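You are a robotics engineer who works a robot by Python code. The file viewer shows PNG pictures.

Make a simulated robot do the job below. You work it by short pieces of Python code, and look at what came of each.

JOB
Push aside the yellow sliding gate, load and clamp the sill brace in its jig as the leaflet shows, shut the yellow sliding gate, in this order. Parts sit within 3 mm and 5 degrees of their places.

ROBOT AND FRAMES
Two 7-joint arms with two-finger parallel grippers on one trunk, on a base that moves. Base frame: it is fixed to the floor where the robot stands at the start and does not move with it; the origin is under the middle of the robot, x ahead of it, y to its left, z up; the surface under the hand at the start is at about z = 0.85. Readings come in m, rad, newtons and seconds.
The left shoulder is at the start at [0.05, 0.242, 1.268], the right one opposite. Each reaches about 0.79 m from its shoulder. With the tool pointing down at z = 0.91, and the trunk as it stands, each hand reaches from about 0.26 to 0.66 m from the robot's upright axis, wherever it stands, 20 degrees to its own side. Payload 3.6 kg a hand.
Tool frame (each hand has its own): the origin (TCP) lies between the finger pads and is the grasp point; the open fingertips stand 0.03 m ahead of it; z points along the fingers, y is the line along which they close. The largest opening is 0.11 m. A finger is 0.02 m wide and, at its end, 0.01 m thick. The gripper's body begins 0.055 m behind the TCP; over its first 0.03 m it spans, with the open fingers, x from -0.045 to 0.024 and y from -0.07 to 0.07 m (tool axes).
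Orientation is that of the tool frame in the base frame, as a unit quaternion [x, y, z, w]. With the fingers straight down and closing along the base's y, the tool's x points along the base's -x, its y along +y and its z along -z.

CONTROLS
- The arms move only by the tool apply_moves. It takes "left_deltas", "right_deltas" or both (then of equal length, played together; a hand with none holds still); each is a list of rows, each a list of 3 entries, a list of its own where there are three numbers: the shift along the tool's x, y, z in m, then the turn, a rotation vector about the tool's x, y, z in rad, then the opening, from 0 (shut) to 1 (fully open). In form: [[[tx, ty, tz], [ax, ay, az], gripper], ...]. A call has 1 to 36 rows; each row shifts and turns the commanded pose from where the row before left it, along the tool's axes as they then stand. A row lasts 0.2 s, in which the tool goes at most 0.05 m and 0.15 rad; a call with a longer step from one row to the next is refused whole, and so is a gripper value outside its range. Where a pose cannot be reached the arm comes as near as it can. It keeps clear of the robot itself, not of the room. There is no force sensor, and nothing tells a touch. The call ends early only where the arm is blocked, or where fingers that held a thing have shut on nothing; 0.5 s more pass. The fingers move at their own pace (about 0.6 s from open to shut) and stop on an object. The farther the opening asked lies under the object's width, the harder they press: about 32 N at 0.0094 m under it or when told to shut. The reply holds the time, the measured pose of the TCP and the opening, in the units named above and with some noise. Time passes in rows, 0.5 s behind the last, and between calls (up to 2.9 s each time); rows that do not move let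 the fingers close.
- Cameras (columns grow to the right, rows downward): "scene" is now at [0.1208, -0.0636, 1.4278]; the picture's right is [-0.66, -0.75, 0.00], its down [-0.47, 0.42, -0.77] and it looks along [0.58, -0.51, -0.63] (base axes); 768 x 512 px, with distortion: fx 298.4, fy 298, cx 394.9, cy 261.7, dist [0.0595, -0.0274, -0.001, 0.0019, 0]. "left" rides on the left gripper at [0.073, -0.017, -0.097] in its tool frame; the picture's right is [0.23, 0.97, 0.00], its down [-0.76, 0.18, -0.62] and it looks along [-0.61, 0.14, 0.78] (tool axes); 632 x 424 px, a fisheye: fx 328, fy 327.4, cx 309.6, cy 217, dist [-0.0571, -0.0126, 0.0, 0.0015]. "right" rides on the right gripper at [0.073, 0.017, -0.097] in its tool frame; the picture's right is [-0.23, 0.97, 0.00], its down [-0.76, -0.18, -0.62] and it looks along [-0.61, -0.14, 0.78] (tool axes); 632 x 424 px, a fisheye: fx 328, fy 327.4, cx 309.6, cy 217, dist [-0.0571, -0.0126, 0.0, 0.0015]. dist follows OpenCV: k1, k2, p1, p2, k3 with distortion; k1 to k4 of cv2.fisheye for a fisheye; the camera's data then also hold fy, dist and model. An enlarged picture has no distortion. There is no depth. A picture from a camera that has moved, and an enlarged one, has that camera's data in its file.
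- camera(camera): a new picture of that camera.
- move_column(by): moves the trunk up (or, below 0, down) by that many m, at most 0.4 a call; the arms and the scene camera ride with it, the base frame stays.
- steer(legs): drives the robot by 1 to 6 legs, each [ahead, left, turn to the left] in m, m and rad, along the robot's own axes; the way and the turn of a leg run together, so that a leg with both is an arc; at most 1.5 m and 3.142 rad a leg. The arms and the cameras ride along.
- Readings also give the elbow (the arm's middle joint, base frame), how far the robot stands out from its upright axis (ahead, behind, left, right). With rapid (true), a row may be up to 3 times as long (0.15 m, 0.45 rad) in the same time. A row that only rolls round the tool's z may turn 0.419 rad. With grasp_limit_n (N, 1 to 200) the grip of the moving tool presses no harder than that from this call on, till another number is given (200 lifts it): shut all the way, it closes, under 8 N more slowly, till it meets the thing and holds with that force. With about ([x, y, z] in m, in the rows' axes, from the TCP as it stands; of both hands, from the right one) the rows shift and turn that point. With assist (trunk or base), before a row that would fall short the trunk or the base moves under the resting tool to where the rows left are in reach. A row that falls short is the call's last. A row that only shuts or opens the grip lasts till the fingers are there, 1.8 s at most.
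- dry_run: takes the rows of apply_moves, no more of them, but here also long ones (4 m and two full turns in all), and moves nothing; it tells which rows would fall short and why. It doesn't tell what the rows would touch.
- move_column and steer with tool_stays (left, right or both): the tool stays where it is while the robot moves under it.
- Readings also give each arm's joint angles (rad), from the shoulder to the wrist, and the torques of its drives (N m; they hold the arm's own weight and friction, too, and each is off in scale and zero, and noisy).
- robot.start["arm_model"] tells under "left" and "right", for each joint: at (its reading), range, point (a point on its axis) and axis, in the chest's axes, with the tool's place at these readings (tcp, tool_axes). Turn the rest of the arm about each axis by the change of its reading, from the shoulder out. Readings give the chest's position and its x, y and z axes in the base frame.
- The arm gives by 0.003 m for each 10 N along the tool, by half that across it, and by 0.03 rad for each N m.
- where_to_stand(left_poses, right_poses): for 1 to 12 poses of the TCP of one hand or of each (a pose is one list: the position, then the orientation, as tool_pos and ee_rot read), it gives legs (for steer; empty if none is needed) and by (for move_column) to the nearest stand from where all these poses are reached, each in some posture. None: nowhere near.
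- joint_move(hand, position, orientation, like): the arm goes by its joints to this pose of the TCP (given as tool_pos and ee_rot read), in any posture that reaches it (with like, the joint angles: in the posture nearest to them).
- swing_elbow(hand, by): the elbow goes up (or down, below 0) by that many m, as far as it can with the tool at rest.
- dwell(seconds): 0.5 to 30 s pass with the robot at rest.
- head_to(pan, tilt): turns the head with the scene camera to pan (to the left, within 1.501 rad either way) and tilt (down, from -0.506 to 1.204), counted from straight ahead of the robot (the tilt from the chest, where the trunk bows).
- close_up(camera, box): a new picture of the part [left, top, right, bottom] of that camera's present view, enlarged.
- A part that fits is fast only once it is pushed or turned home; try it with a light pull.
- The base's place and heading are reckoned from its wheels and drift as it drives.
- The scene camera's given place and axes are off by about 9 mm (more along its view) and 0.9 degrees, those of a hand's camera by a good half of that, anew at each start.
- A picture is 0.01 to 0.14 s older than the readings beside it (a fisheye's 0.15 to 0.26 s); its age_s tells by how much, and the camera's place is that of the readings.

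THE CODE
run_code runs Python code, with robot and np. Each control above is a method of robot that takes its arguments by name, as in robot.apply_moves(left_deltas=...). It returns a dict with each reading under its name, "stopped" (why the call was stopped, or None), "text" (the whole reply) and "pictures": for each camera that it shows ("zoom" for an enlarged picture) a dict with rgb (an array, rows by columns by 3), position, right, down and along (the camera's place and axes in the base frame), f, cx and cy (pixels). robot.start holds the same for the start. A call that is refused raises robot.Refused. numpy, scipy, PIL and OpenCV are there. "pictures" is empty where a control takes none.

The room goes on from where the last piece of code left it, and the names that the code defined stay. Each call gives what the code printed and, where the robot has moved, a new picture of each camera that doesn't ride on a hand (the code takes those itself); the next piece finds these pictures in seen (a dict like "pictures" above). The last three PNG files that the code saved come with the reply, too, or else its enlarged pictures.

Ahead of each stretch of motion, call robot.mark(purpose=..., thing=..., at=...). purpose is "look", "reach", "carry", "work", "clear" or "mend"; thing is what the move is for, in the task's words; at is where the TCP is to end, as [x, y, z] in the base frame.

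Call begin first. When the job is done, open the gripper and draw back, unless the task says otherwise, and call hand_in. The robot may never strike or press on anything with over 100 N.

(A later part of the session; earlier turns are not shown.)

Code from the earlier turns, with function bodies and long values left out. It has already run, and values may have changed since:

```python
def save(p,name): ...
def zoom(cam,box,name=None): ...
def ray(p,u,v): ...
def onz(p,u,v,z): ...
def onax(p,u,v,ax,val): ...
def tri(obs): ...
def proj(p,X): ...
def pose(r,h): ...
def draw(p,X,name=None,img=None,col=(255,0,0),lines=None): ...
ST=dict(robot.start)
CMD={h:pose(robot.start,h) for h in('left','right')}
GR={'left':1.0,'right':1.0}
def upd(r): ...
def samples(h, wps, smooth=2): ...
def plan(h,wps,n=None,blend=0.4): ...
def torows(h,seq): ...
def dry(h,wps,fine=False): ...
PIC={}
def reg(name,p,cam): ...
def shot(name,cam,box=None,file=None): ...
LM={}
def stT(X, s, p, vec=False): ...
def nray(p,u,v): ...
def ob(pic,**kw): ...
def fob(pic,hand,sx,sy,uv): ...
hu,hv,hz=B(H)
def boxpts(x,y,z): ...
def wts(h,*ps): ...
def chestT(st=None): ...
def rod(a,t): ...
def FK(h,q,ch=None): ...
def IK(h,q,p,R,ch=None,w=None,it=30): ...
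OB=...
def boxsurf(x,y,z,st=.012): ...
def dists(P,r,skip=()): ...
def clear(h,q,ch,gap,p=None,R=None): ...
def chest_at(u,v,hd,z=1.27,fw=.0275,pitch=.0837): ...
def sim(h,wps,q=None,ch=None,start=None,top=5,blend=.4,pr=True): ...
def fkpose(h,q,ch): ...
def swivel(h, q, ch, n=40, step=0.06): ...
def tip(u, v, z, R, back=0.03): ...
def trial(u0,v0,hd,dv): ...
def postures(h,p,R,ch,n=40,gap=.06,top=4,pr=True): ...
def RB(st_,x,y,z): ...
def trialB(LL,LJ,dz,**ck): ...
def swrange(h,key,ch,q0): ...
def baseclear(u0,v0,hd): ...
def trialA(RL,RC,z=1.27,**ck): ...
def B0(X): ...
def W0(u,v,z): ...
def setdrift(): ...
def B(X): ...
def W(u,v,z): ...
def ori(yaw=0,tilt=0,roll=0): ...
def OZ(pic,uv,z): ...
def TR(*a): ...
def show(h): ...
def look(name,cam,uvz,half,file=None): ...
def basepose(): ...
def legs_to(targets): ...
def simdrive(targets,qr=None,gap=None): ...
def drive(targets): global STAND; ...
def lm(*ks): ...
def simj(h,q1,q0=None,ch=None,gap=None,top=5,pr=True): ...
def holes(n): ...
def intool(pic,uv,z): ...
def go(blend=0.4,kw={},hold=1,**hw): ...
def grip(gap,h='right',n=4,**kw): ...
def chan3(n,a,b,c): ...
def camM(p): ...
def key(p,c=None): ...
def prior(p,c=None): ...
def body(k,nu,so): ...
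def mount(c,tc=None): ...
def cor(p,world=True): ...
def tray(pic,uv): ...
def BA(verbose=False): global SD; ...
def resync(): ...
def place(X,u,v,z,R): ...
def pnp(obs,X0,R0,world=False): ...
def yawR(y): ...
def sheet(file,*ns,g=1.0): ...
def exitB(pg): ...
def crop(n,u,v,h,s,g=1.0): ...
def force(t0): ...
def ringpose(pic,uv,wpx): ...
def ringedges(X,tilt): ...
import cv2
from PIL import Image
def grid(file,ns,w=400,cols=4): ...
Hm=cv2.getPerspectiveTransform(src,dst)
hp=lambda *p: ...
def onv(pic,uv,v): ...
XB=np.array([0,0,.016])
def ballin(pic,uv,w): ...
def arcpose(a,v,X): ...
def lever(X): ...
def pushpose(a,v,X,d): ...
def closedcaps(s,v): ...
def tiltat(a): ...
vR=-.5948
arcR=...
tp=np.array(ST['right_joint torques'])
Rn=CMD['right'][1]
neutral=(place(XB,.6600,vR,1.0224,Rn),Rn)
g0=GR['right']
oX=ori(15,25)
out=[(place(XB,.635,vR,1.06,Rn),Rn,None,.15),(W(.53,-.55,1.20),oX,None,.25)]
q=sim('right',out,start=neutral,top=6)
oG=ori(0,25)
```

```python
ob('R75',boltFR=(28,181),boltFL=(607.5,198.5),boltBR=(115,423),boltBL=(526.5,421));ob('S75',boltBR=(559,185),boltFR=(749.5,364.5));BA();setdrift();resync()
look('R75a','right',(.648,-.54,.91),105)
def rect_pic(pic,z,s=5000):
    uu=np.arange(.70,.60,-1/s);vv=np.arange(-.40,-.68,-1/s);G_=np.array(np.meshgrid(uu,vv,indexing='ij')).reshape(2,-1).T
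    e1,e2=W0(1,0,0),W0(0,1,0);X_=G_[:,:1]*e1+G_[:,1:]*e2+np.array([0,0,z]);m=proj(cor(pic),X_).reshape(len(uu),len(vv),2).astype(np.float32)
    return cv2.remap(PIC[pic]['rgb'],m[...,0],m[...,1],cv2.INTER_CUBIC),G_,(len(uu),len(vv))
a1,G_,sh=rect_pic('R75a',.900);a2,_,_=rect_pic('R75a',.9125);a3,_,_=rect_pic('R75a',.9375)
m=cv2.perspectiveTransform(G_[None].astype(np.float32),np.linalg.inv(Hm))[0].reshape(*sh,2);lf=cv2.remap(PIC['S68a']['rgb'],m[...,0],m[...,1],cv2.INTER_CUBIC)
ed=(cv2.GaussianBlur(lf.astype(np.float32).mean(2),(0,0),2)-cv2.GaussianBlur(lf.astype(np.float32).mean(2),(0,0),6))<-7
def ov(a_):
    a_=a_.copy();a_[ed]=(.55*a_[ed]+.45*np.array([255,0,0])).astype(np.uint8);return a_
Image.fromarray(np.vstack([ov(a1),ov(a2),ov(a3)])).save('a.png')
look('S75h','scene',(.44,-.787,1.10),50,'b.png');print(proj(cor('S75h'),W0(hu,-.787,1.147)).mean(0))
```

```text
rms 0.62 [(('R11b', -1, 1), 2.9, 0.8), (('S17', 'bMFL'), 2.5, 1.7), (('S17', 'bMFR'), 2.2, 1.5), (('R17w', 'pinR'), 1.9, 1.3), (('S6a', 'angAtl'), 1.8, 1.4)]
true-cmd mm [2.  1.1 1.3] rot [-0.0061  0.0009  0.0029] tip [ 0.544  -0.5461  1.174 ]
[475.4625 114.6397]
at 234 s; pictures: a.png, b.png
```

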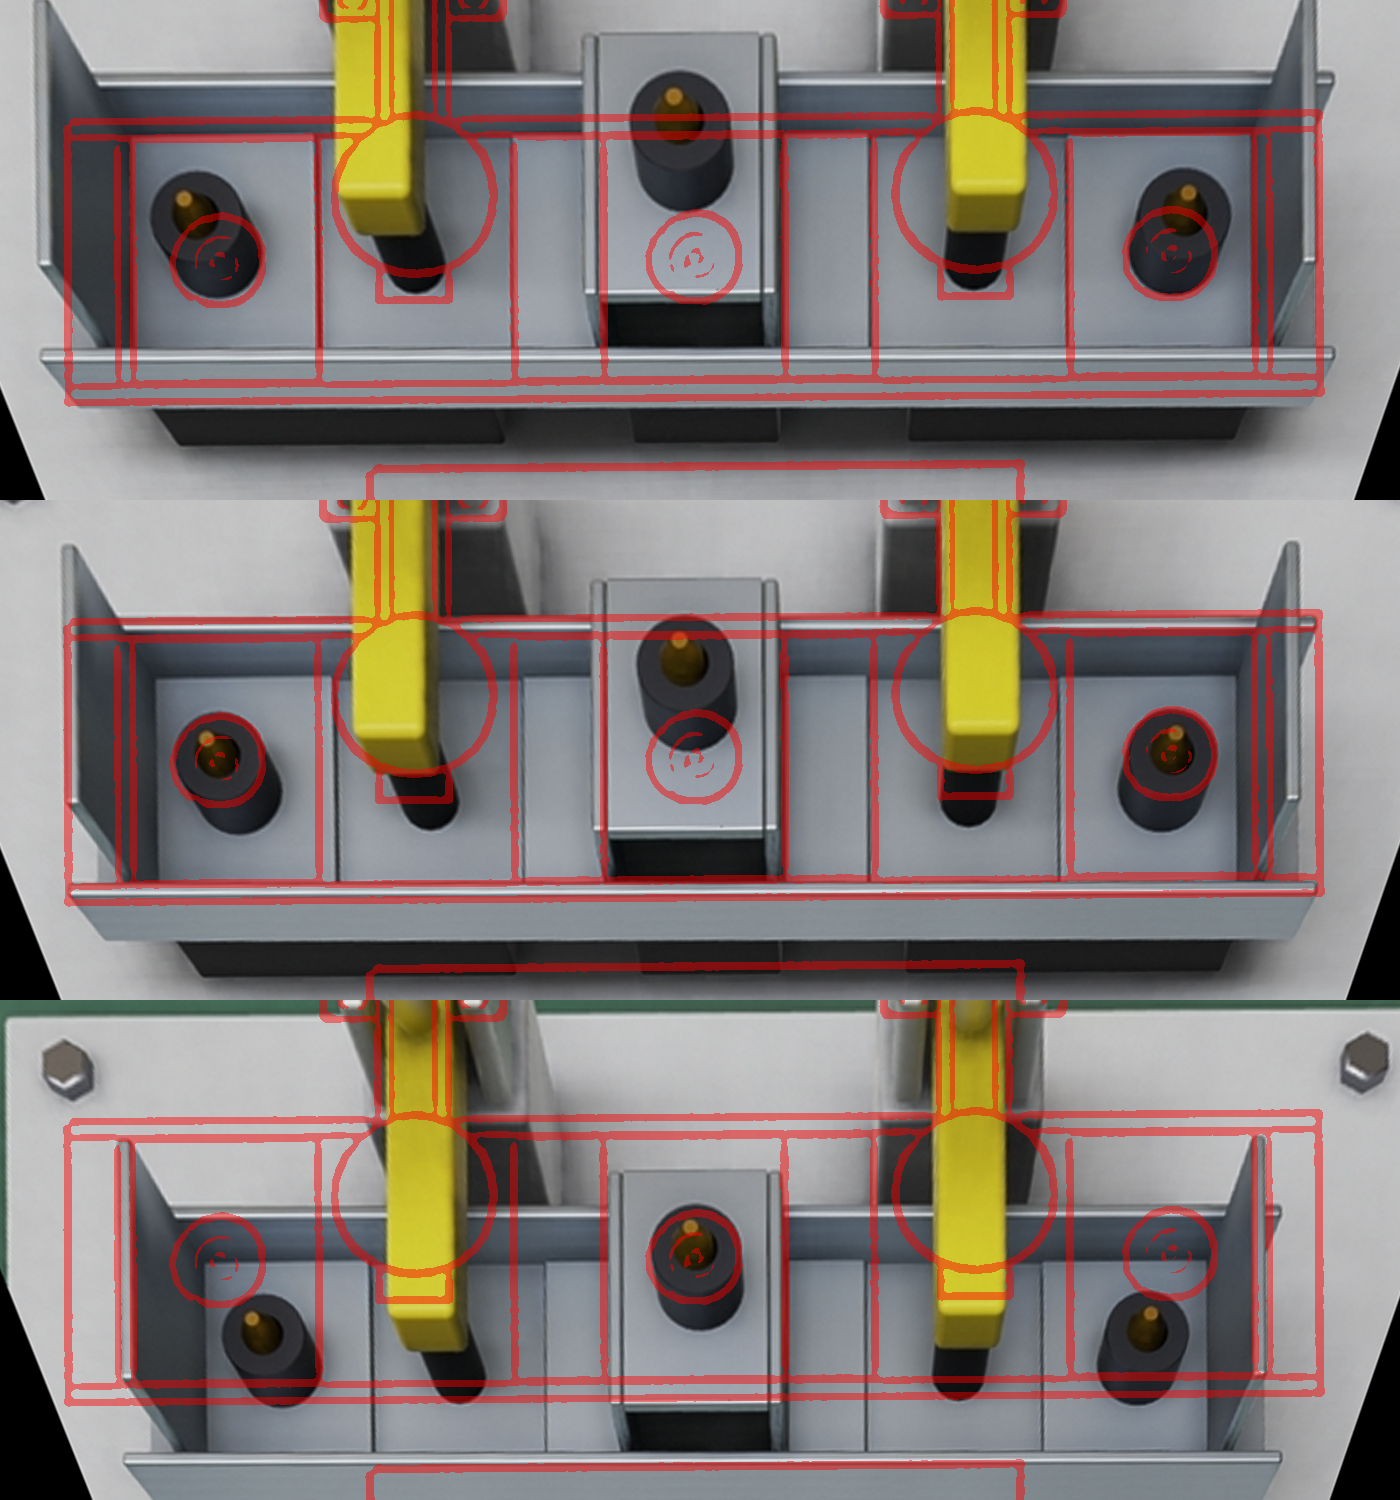

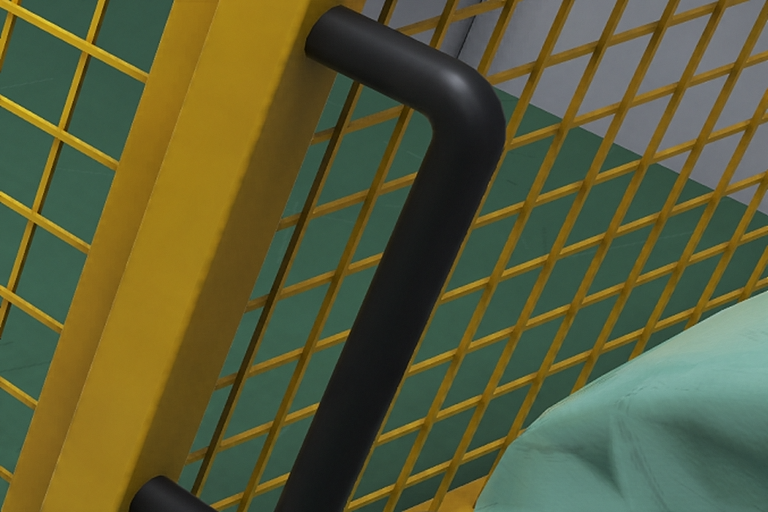

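```python
RG=(-.03,-.12,15);simdrive([RG],None,.05)
ch=chest_at(*RG);q=np.array(ST['right_joint angles']);p0=fkpose('right',q,ch);oG=ori(0,25)
w1=[(W(.385,-.76,1.22),oG,None,.25),(W(.405,-.787,1.21),oG,None,.15),(W(hu-.004,-.787,1.154),oG,None,.1)]
q1=sim('right',w1,q=q,ch=ch,start=p0,top=6);q2=sim('right',[(W(hu-.004,hv+.004,1.154),oG,None,.14)],q=q1,ch=ch,start=w1[-1][:2],top=6)
robot.mark(purpose='reach',thing='yellow sliding gate',at=list(map(float,w1[-1][0])))
r=drive([RG]);setdrift()
look('S76','scene',(.66,-.53,.90),95,'a.png');shot('R76w','right',None,'b.png');look('S76h','scene',(.44,-.787,1.10),60,'c.png')
for k in ('boltFL','boltFR','boltBR','boltBL','labL','labR'):
    print(k,np.round(proj(cor('S76'),LM[k]).mean(0),1),np.round(proj(cor('R76w'),LM[k]).mean(0),1))
```

```text
drive end [-0.03 -0.12 15.  ] base clear 0.259 [(('right', 'body', 'gate'), 0.126), (('right', 'fingers', 'handle'), 0.13), (('left', 'fingers', 'cageL'), 0.139), (('right', 'fingers', 'gate'), 0.14)]
right 10 rows ikerr 0.0001 dq 0.21 q [ 1.08  1.93 -1.11  1.22  2.35 -1.36 -0.05] margin [1.88 0.19 1.45 0.46 0.44 1.37 2.57] elbow [ 0.095  -0.6487  1.3254] 
     fingers-handle 12@8, fingers-gate 21@9, body-gate 28@9, body-handle 46@9, fingers-cageR 47@9, flange-gate 50@9
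right 21 rows ikerr 0.0002 dq 0.46 q [-0.46  2.36  0.59  2.34  1.84 -1.2   1.94] margin [0.69 0.21 1.45 0.13 0.52 1.13 1.06] elbow [ 0.2675 -0.5064  1.4554] 
     fingers-handle -10@1, fingers-gate 21@0, body-gate 28@0, body-handle 46@0, fingers-cageR 47@0, flange-gate 50@0
stopped None base [-0.0275 -0.1202 15.1372] stand 10
right uvz [ 0.3507 -0.6236  1.2002] tip [ 0.3633 -0.6242  1.173 ] err mm [0. 0. 0.] rot err [0. 0. 0.] gap 0.0502 elbow [-0.0179 -0.6123  1.3933] 
  q [1.079, 2.389, -1.038, 2.1, 2.257, -1.211, 0.459] tau [-1.87, 6.44, 6.08, -2.71, 0.02, 0.23, 0.07] chest [ 0.0025 -0.1136  1.27  ] t 235.8
boltFL [247.8 454.5] [475.2  71.2]
boltFR [617.2 230.7] [287.7 102.5]
boltBR [491.  150.7] [310.4 155.4]
boltBL [132.1 332.8] [466.1 127.2]
labL [382.6 388.2] [423.7  71.2]
labR [532.  295.7] [344.2  84.4]
at 236 s; pictures: scene, a.png, b.png, c.png
```

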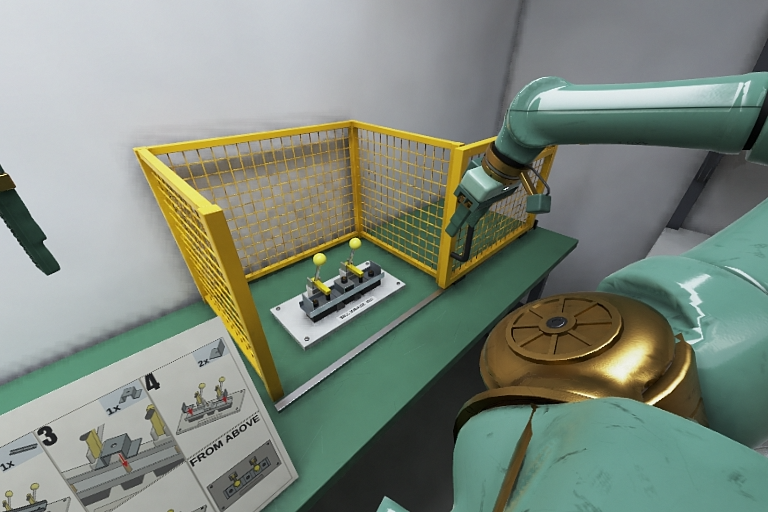

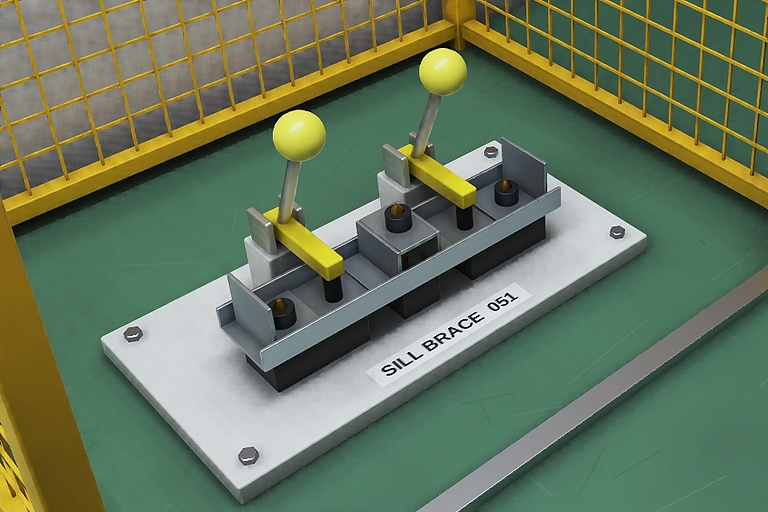

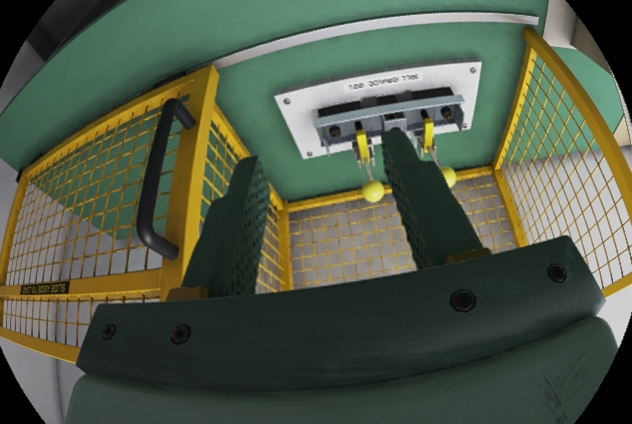

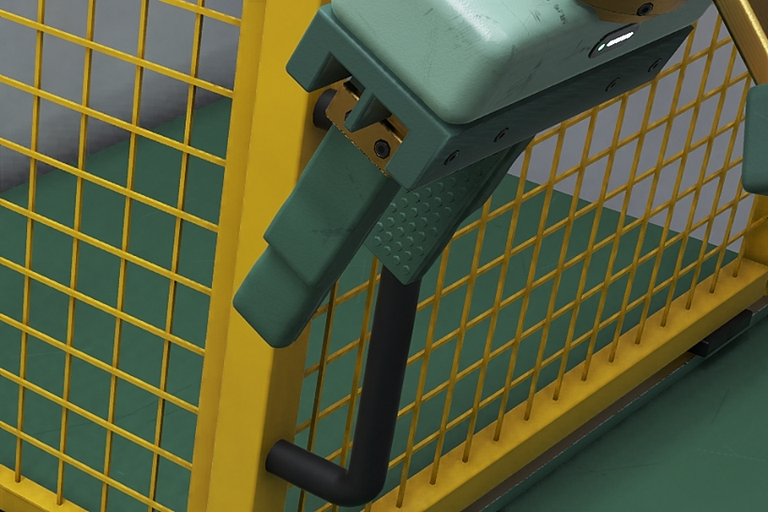

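```python
ob('S76',boltFL=(248.5,454),boltFR=(617.5,230.3),boltBR=(491.3,150.3),boltBL=(132.8,332.3));ob('R76w',boltFR=(287,101.5),boltBR=(309.5,154.5),boltFL=(474,70.5));BA();setdrift();resync()
look('R76h','right',(.44,-.787,1.10),95)
im=PIC['R76h']['rgb'].copy()
for pic in('R76h','S76h','S75h'):
    im=PIC[pic]['rgb'].copy()
    uv=proj(cor(pic),np.array([W0(.472,-.787,1.15),W0(hu,-.787,1.15),W0(hu,-.787,.995),W0(.472,-.787,.995)]));cv2.polylines(im,[np.int32(uv*16)],False,(255,0,0),1,cv2.LINE_AA,4)
    Image.fromarray(im).save({'R76h':'a.png','S76h':'b.png','S75h':'c.png'}[pic])
```

```text
rms 0.62 [(('R11b', -1, 1), 2.9, 0.8), (('S17', 'bMFL'), 2.5, 1.7), (('S17', 'bMFR'), 2.1, 1.5), (('R17w', 'pinR'), 1.9, 1.3), (('S6a', 'angAtl'), 1.8, 1.4)]
true-cmd mm [-0.1  0.3  0.6] rot [ 0.0004  0.0004 -0.0011] tip [ 0.3638 -0.6233  1.1736]
at 236 s; pictures: a.png, b.png, c.png
```

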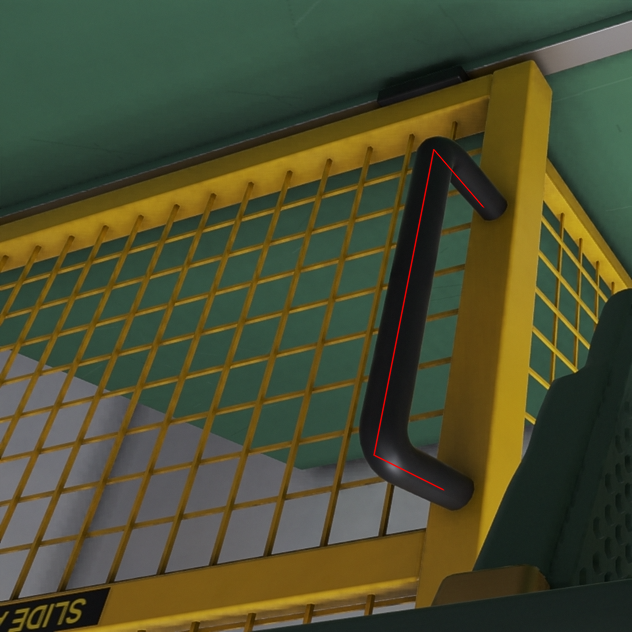

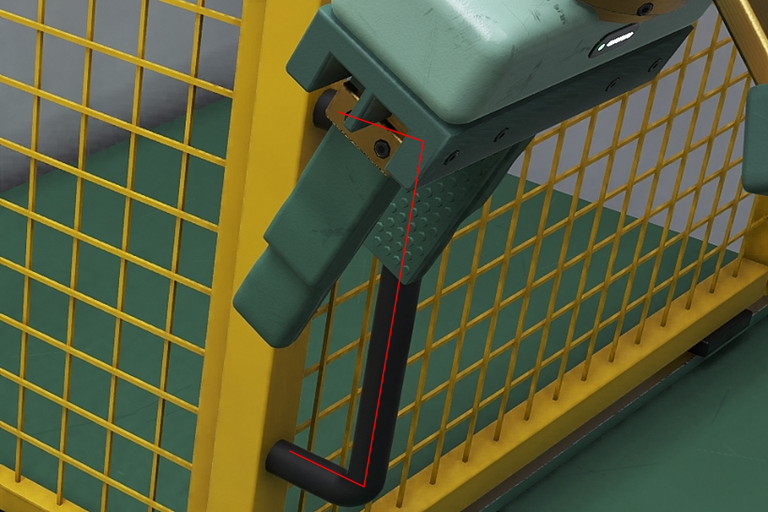

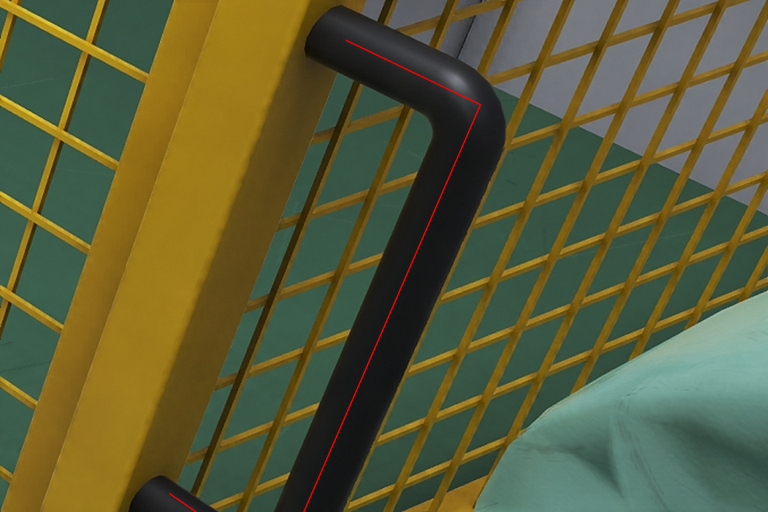

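```python
oG=ori(0,25);v0=-.7865
w1=[(W(.39,-.765,1.215),oG,None,.25),(W(.407,v0,1.203),oG,None,.15),(W(hu-.004,v0,1.154),oG,None,.1)]
sim('right',w1,top=6);d=dry('right',w1,True)
if 'every row' in d['text']:
    r=go(right=w1,hold=1)
    slide=[(W(hu-.004,hv-.03,1.154),oG,None,.14),(W(hu-.004,hv+.001,1.154),oG,None,.04)]
    sim('right',slide,top=6);dry('right',slide,True)
    shot('R77w','right',None,'a.png');look('S77h','scene',(.44,-.787,1.17),60,'b.png')
```

```text
right 9 rows ikerr 0.0001 dq 0.22 q [ 1.1   1.95 -1.14  1.25  2.35 -1.36 -0.06] margin [1.86 0.19 1.42 0.47 0.45 1.39 2.59] elbow [ 0.0947 -0.6487  1.3265] 
     fingers-handle 12@6, fingers-gate 21@8, body-gate 28@8, body-handle 46@8, fingers-cageR 47@8, flange-gate 50@8
every row is in reach
right uvz [ 0.429  -0.7848  1.1556] tip [ 0.4417 -0.7848  1.1284] err mm [-0.6  1.7  1.6] rot err [ 0.0012 -0.0002 -0.0044] gap 0.0502 elbow [ 0.0959 -0.6461  1.3309] 
  q [1.073, 1.96, -1.127, 1.257, 2.361, -1.344, -0.054] tau [1.16, 9.45, 6.41, -1.55, 0.06, 0.34, 0.09] chest [ 0.002  -0.1135  1.2692] t 238.2
right 24 rows ikerr 0.0002 dq 0.33 q [-0.42  2.36  0.56  2.36  1.84 -1.18  1.94] margin [0.73 0.2  1.43 0.11 0.51 1.36 1.06] elbow [ 0.2681 -0.5074  1.4596] 
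     fingers-handle -10@1, fingers-gate 21@0, body-gate 28@1, body-handle 46@1, fingers-cageR 47@0, flange-gate 50@0
every row is in reach
at 238 s; pictures: scene, a.png, b.png
```

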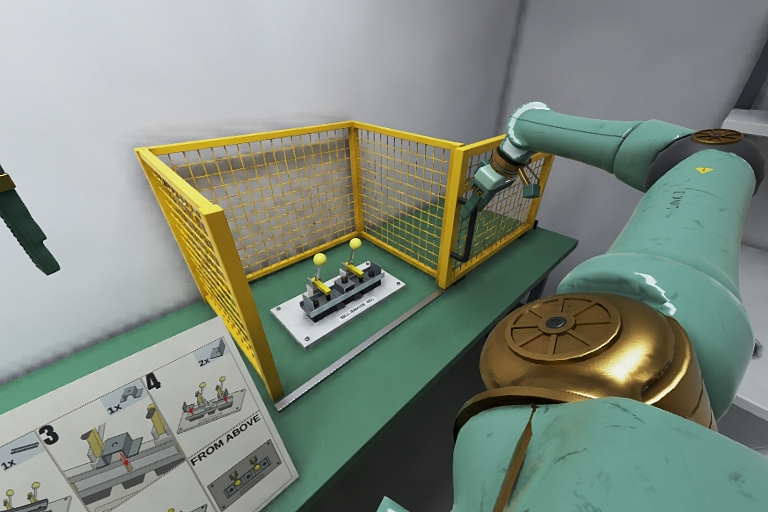

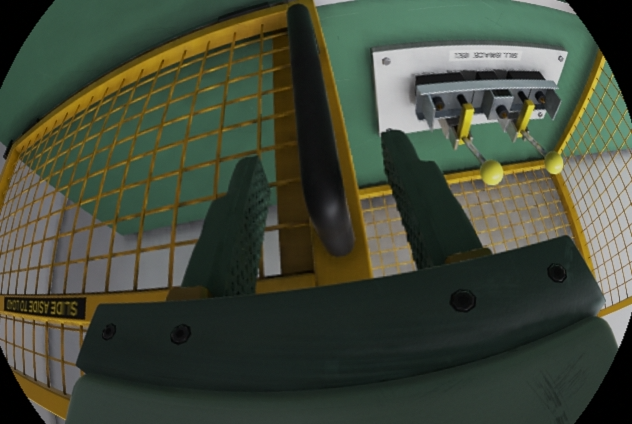

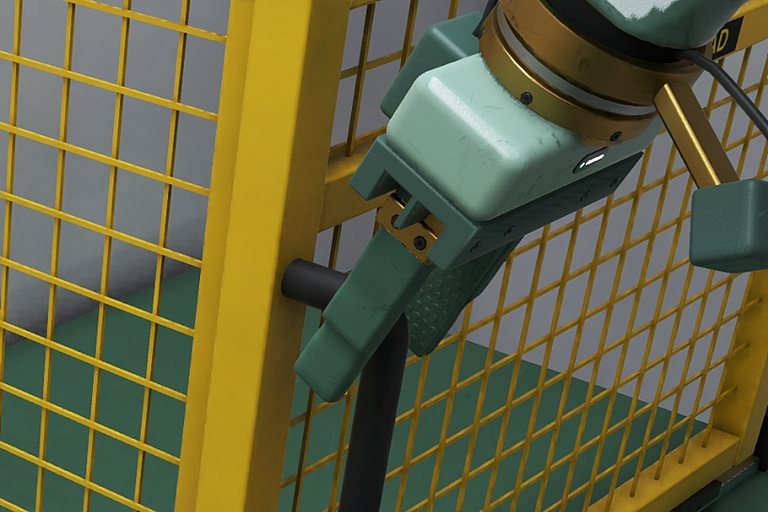

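```python
slide=[(W(hu-.004,hv-.03,1.154),oG,None,.14),(W(hu-.004,hv+.004,1.154),oG,None,.04)]
robot.mark(purpose='work',thing='yellow sliding gate',at=list(map(float,slide[-1][0])))
grip(.023,n=1)
r=go(right=slide,hold=2);tg=np.array(ST['right_joint torques'])
shot('R78w','right',None,'a.png');look('S78t','scene',(.49,-.26,1.26),50,'b.png');look('S78b','scene',(.49,-.26,.88),50,'c.png')
```

```text
stopped None
right uvz [ 0.4281 -0.7858  1.1548] tip [ 0.4408 -0.7858  1.1276] err mm [-1.4  0.7  0.8] rot err [ 0.0031  0.     -0.004 ] gap 0.0234 elbow [ 0.0953 -0.6484  1.3327] 
  q [1.073, 1.962, -1.127, 1.257, 2.363, -1.344, -0.054] tau [1.75, 10.19, 6.33, -1.54, 0.09, 0.38, 0.07] chest [ 0.0021 -0.1134  1.2692] t 238.8
right uvz [ 0.4301 -0.2592  1.1547] tip [ 0.4427 -0.2593  1.1275] err mm [0.6 1.4 0.7] rot err [-0.001   0.0015 -0.0049] gap 0.024 elbow [ 0.2747 -0.5039  1.4544] 
  q [-0.45, 2.351, 0.599, 2.358, 1.847, -1.218, 1.963] tau [10.07, 4.96, 5.27, -3.04, -0.45, 0.42, 0.12] chest [ 0.0014 -0.1131  1.2702] t 244.4
at 244 s; pictures: scene, a.png, b.png, c.png
```

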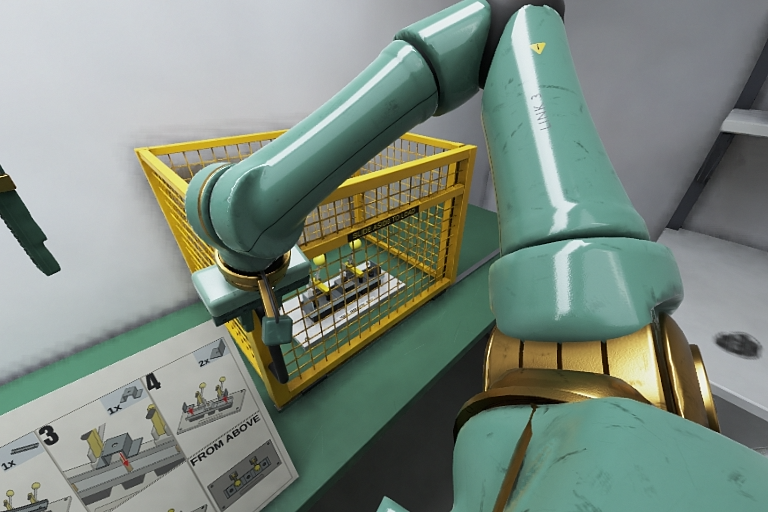

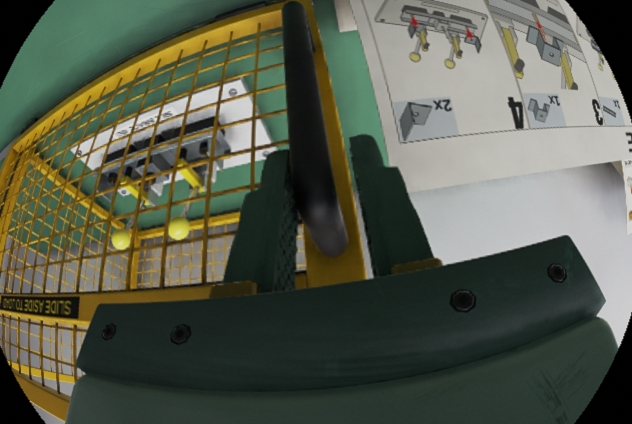

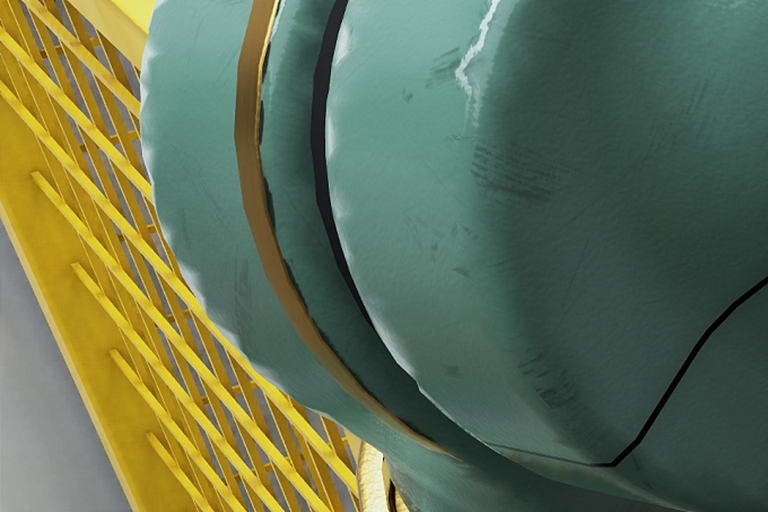

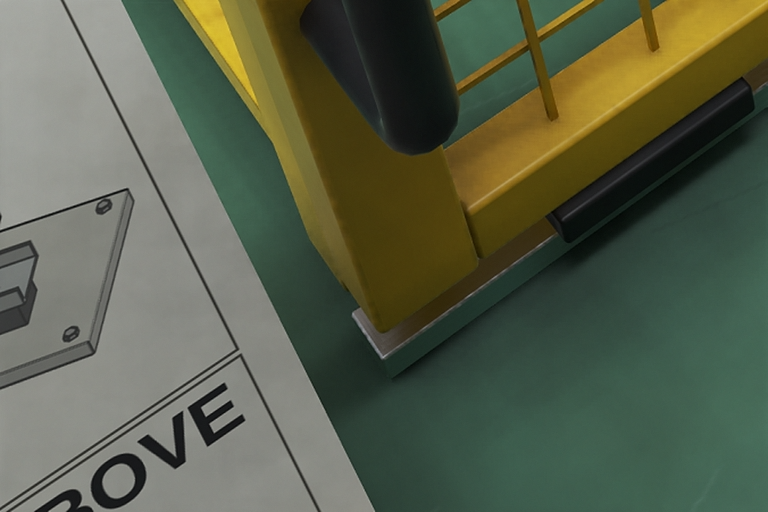

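```python
r=go(right=[(W(hu-.004,hv+.009,1.154),oG,None,.02)],hold=2);print('F',force(tg))
look('S79b','scene',(.49,-.26,.88),50);sheet('a.png','S78b','S79b');shot('R79w','right',None,'b.png')
```

```text
right uvz [ 0.43   -0.2588  1.1538] tip [ 0.4426 -0.2589  1.1266] err mm [ 0.5 -3.2 -0.2] rot err [-0.001   0.0015 -0.0049] gap 0.0257 elbow [ 0.272  -0.5042  1.4569] 
  q [-0.456, 2.368, 0.604, 2.353, 1.852, -1.216, 1.97] tau [10.34, 5.56, 7.85, -2.33, -0.41, 2.14, 0.12] chest [ 0.001  -0.1164  1.2696] t 245.7
F [ 1.0183 -8.9564  0.0044]
at 246 s; pictures: scene, a.png, b.png
```

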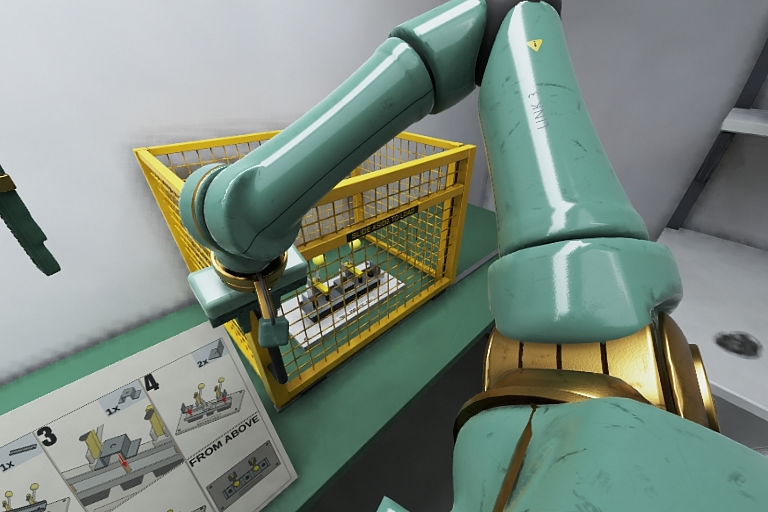

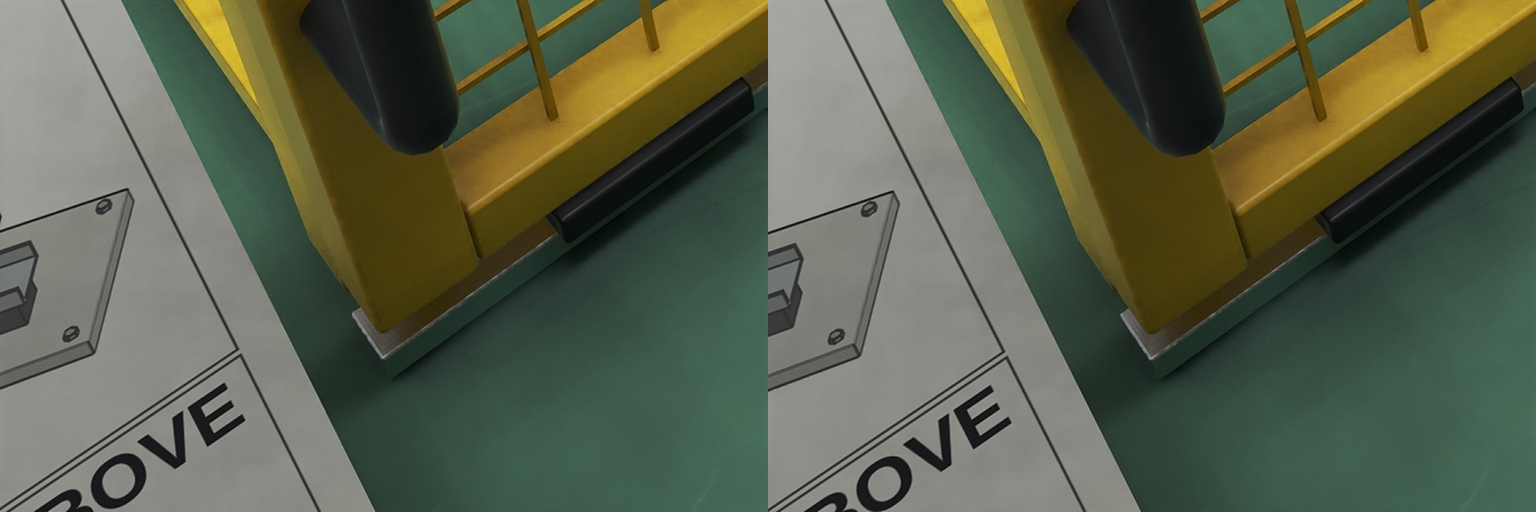

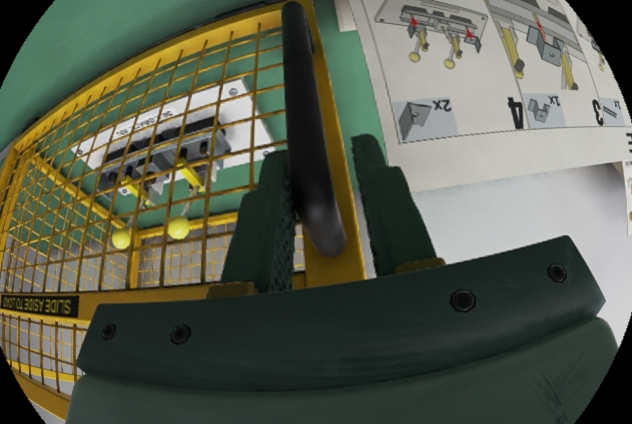

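```python
OB['gate']=((.472,-.83,.85),(.5,-.25,1.274));OB['handle']=((.424,-.275,.98),(.48,-.254,1.16))
back=[(W(.408,hv,1.205),oG,.08,.15),(W(.375,hv-.02,1.29),ori(0,5),.11,.2)]
g0=GR['right'];GR['right']=.06/.11;sim('right',back,top=6);GR['right']=g0;d=dry('right',back,True)
if 'every row' in d['text']:
    robot.mark(purpose='clear',thing='yellow sliding gate',at=list(map(float,back[-1][0])))
    grip(.06,n=1)
    r=go(right=back,hold=1)
    look('S80b','scene',(.49,-.26,.88),50);sheet('a.png','S79b','S80b');look('S80','scene',(.66,-.54,.94),70,'b.png');shot('R80w','right',None,'c.png')
```

```text
right 7 rows ikerr 0.0001 dq 0.26 q [-0.11  2.35  0.64  2.09  2.84 -1.7   1.6 ] margin [0.71 0.19 1.92 0.15 0.03 1.16 1.04] elbow [ 0.2033 -0.5287  1.4908] 
     fingers-handle 13@0, fingers-gate 23@0, body-gate 31@0, flange-gate 53@0, body-handle 54@0, wrist-gate 54@0
every row is in reach
stopped None
right uvz [ 0.4308 -0.2549  1.1544] tip [ 0.4434 -0.255   1.1272] err mm [1.2 0.7 0.4] rot err [-0.001   0.0015 -0.0049] gap 0.0596 elbow [ 0.2766 -0.5007  1.459 ] 
  q [-0.459, 2.375, 0.607, 2.351, 1.852, -1.213, 1.976] tau [10.83, 3.67, 4.14, -2.54, -0.4, -0.09, 0.04] chest [ 0.0017 -0.1126  1.2707] t 247.2
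right uvz [ 0.3732 -0.2823  1.2911] tip [ 0.3758 -0.2824  1.2612] err mm [-1.8  2.3  1.1] rot err [-0.0018  0.0004  0.0049] gap 0.1078 elbow [ 0.2015 -0.5267  1.4935] 
  q [-0.093, 2.351, 0.634, 2.094, 2.845, -1.705, 1.597] tau [7.37, 5.82, 3.63, -4.56, -0.06, 0.0, 0.04] chest [ 0.0021 -0.1135  1.2678] t 249.1
at 249 s; pictures: scene, a.png, b.png, c.png
```

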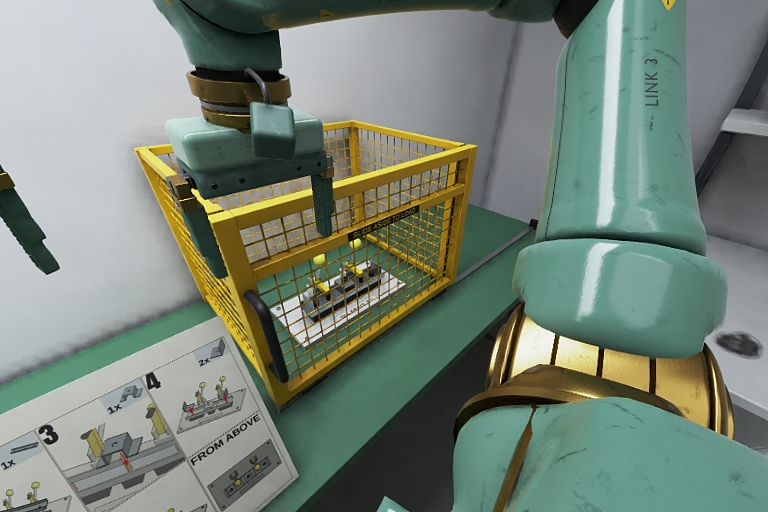

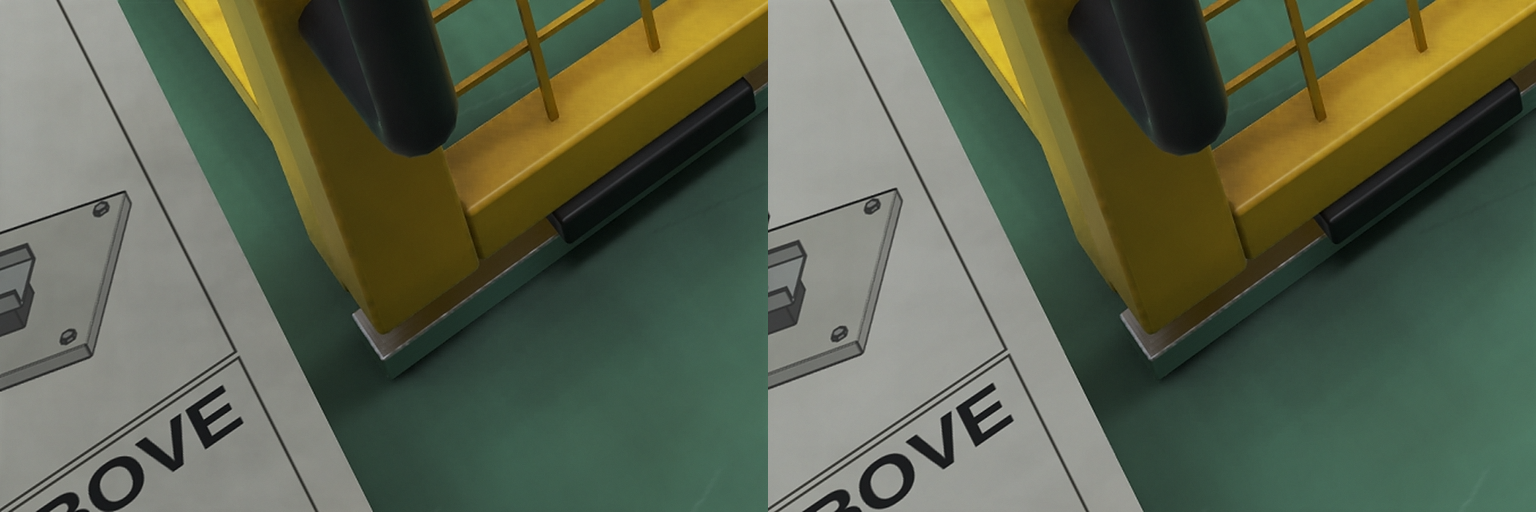

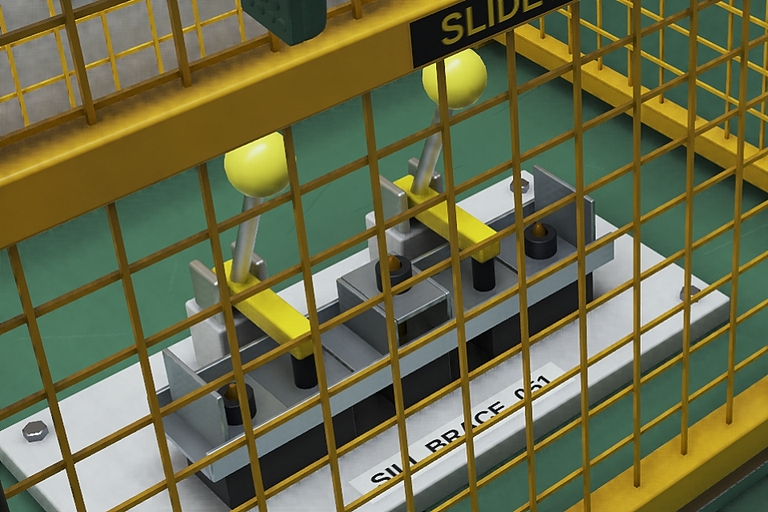

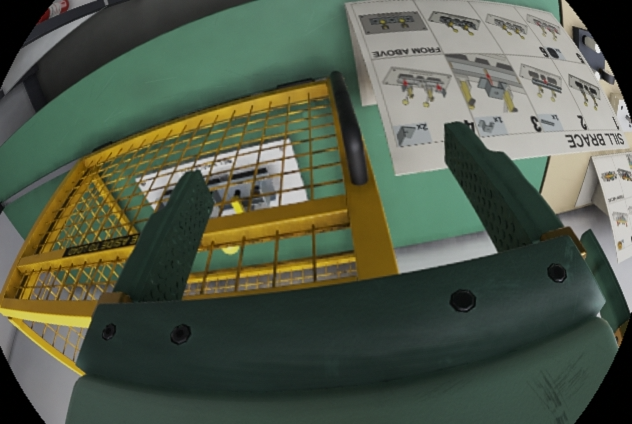

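Request:
hand_in()

```text
Handed in.
```

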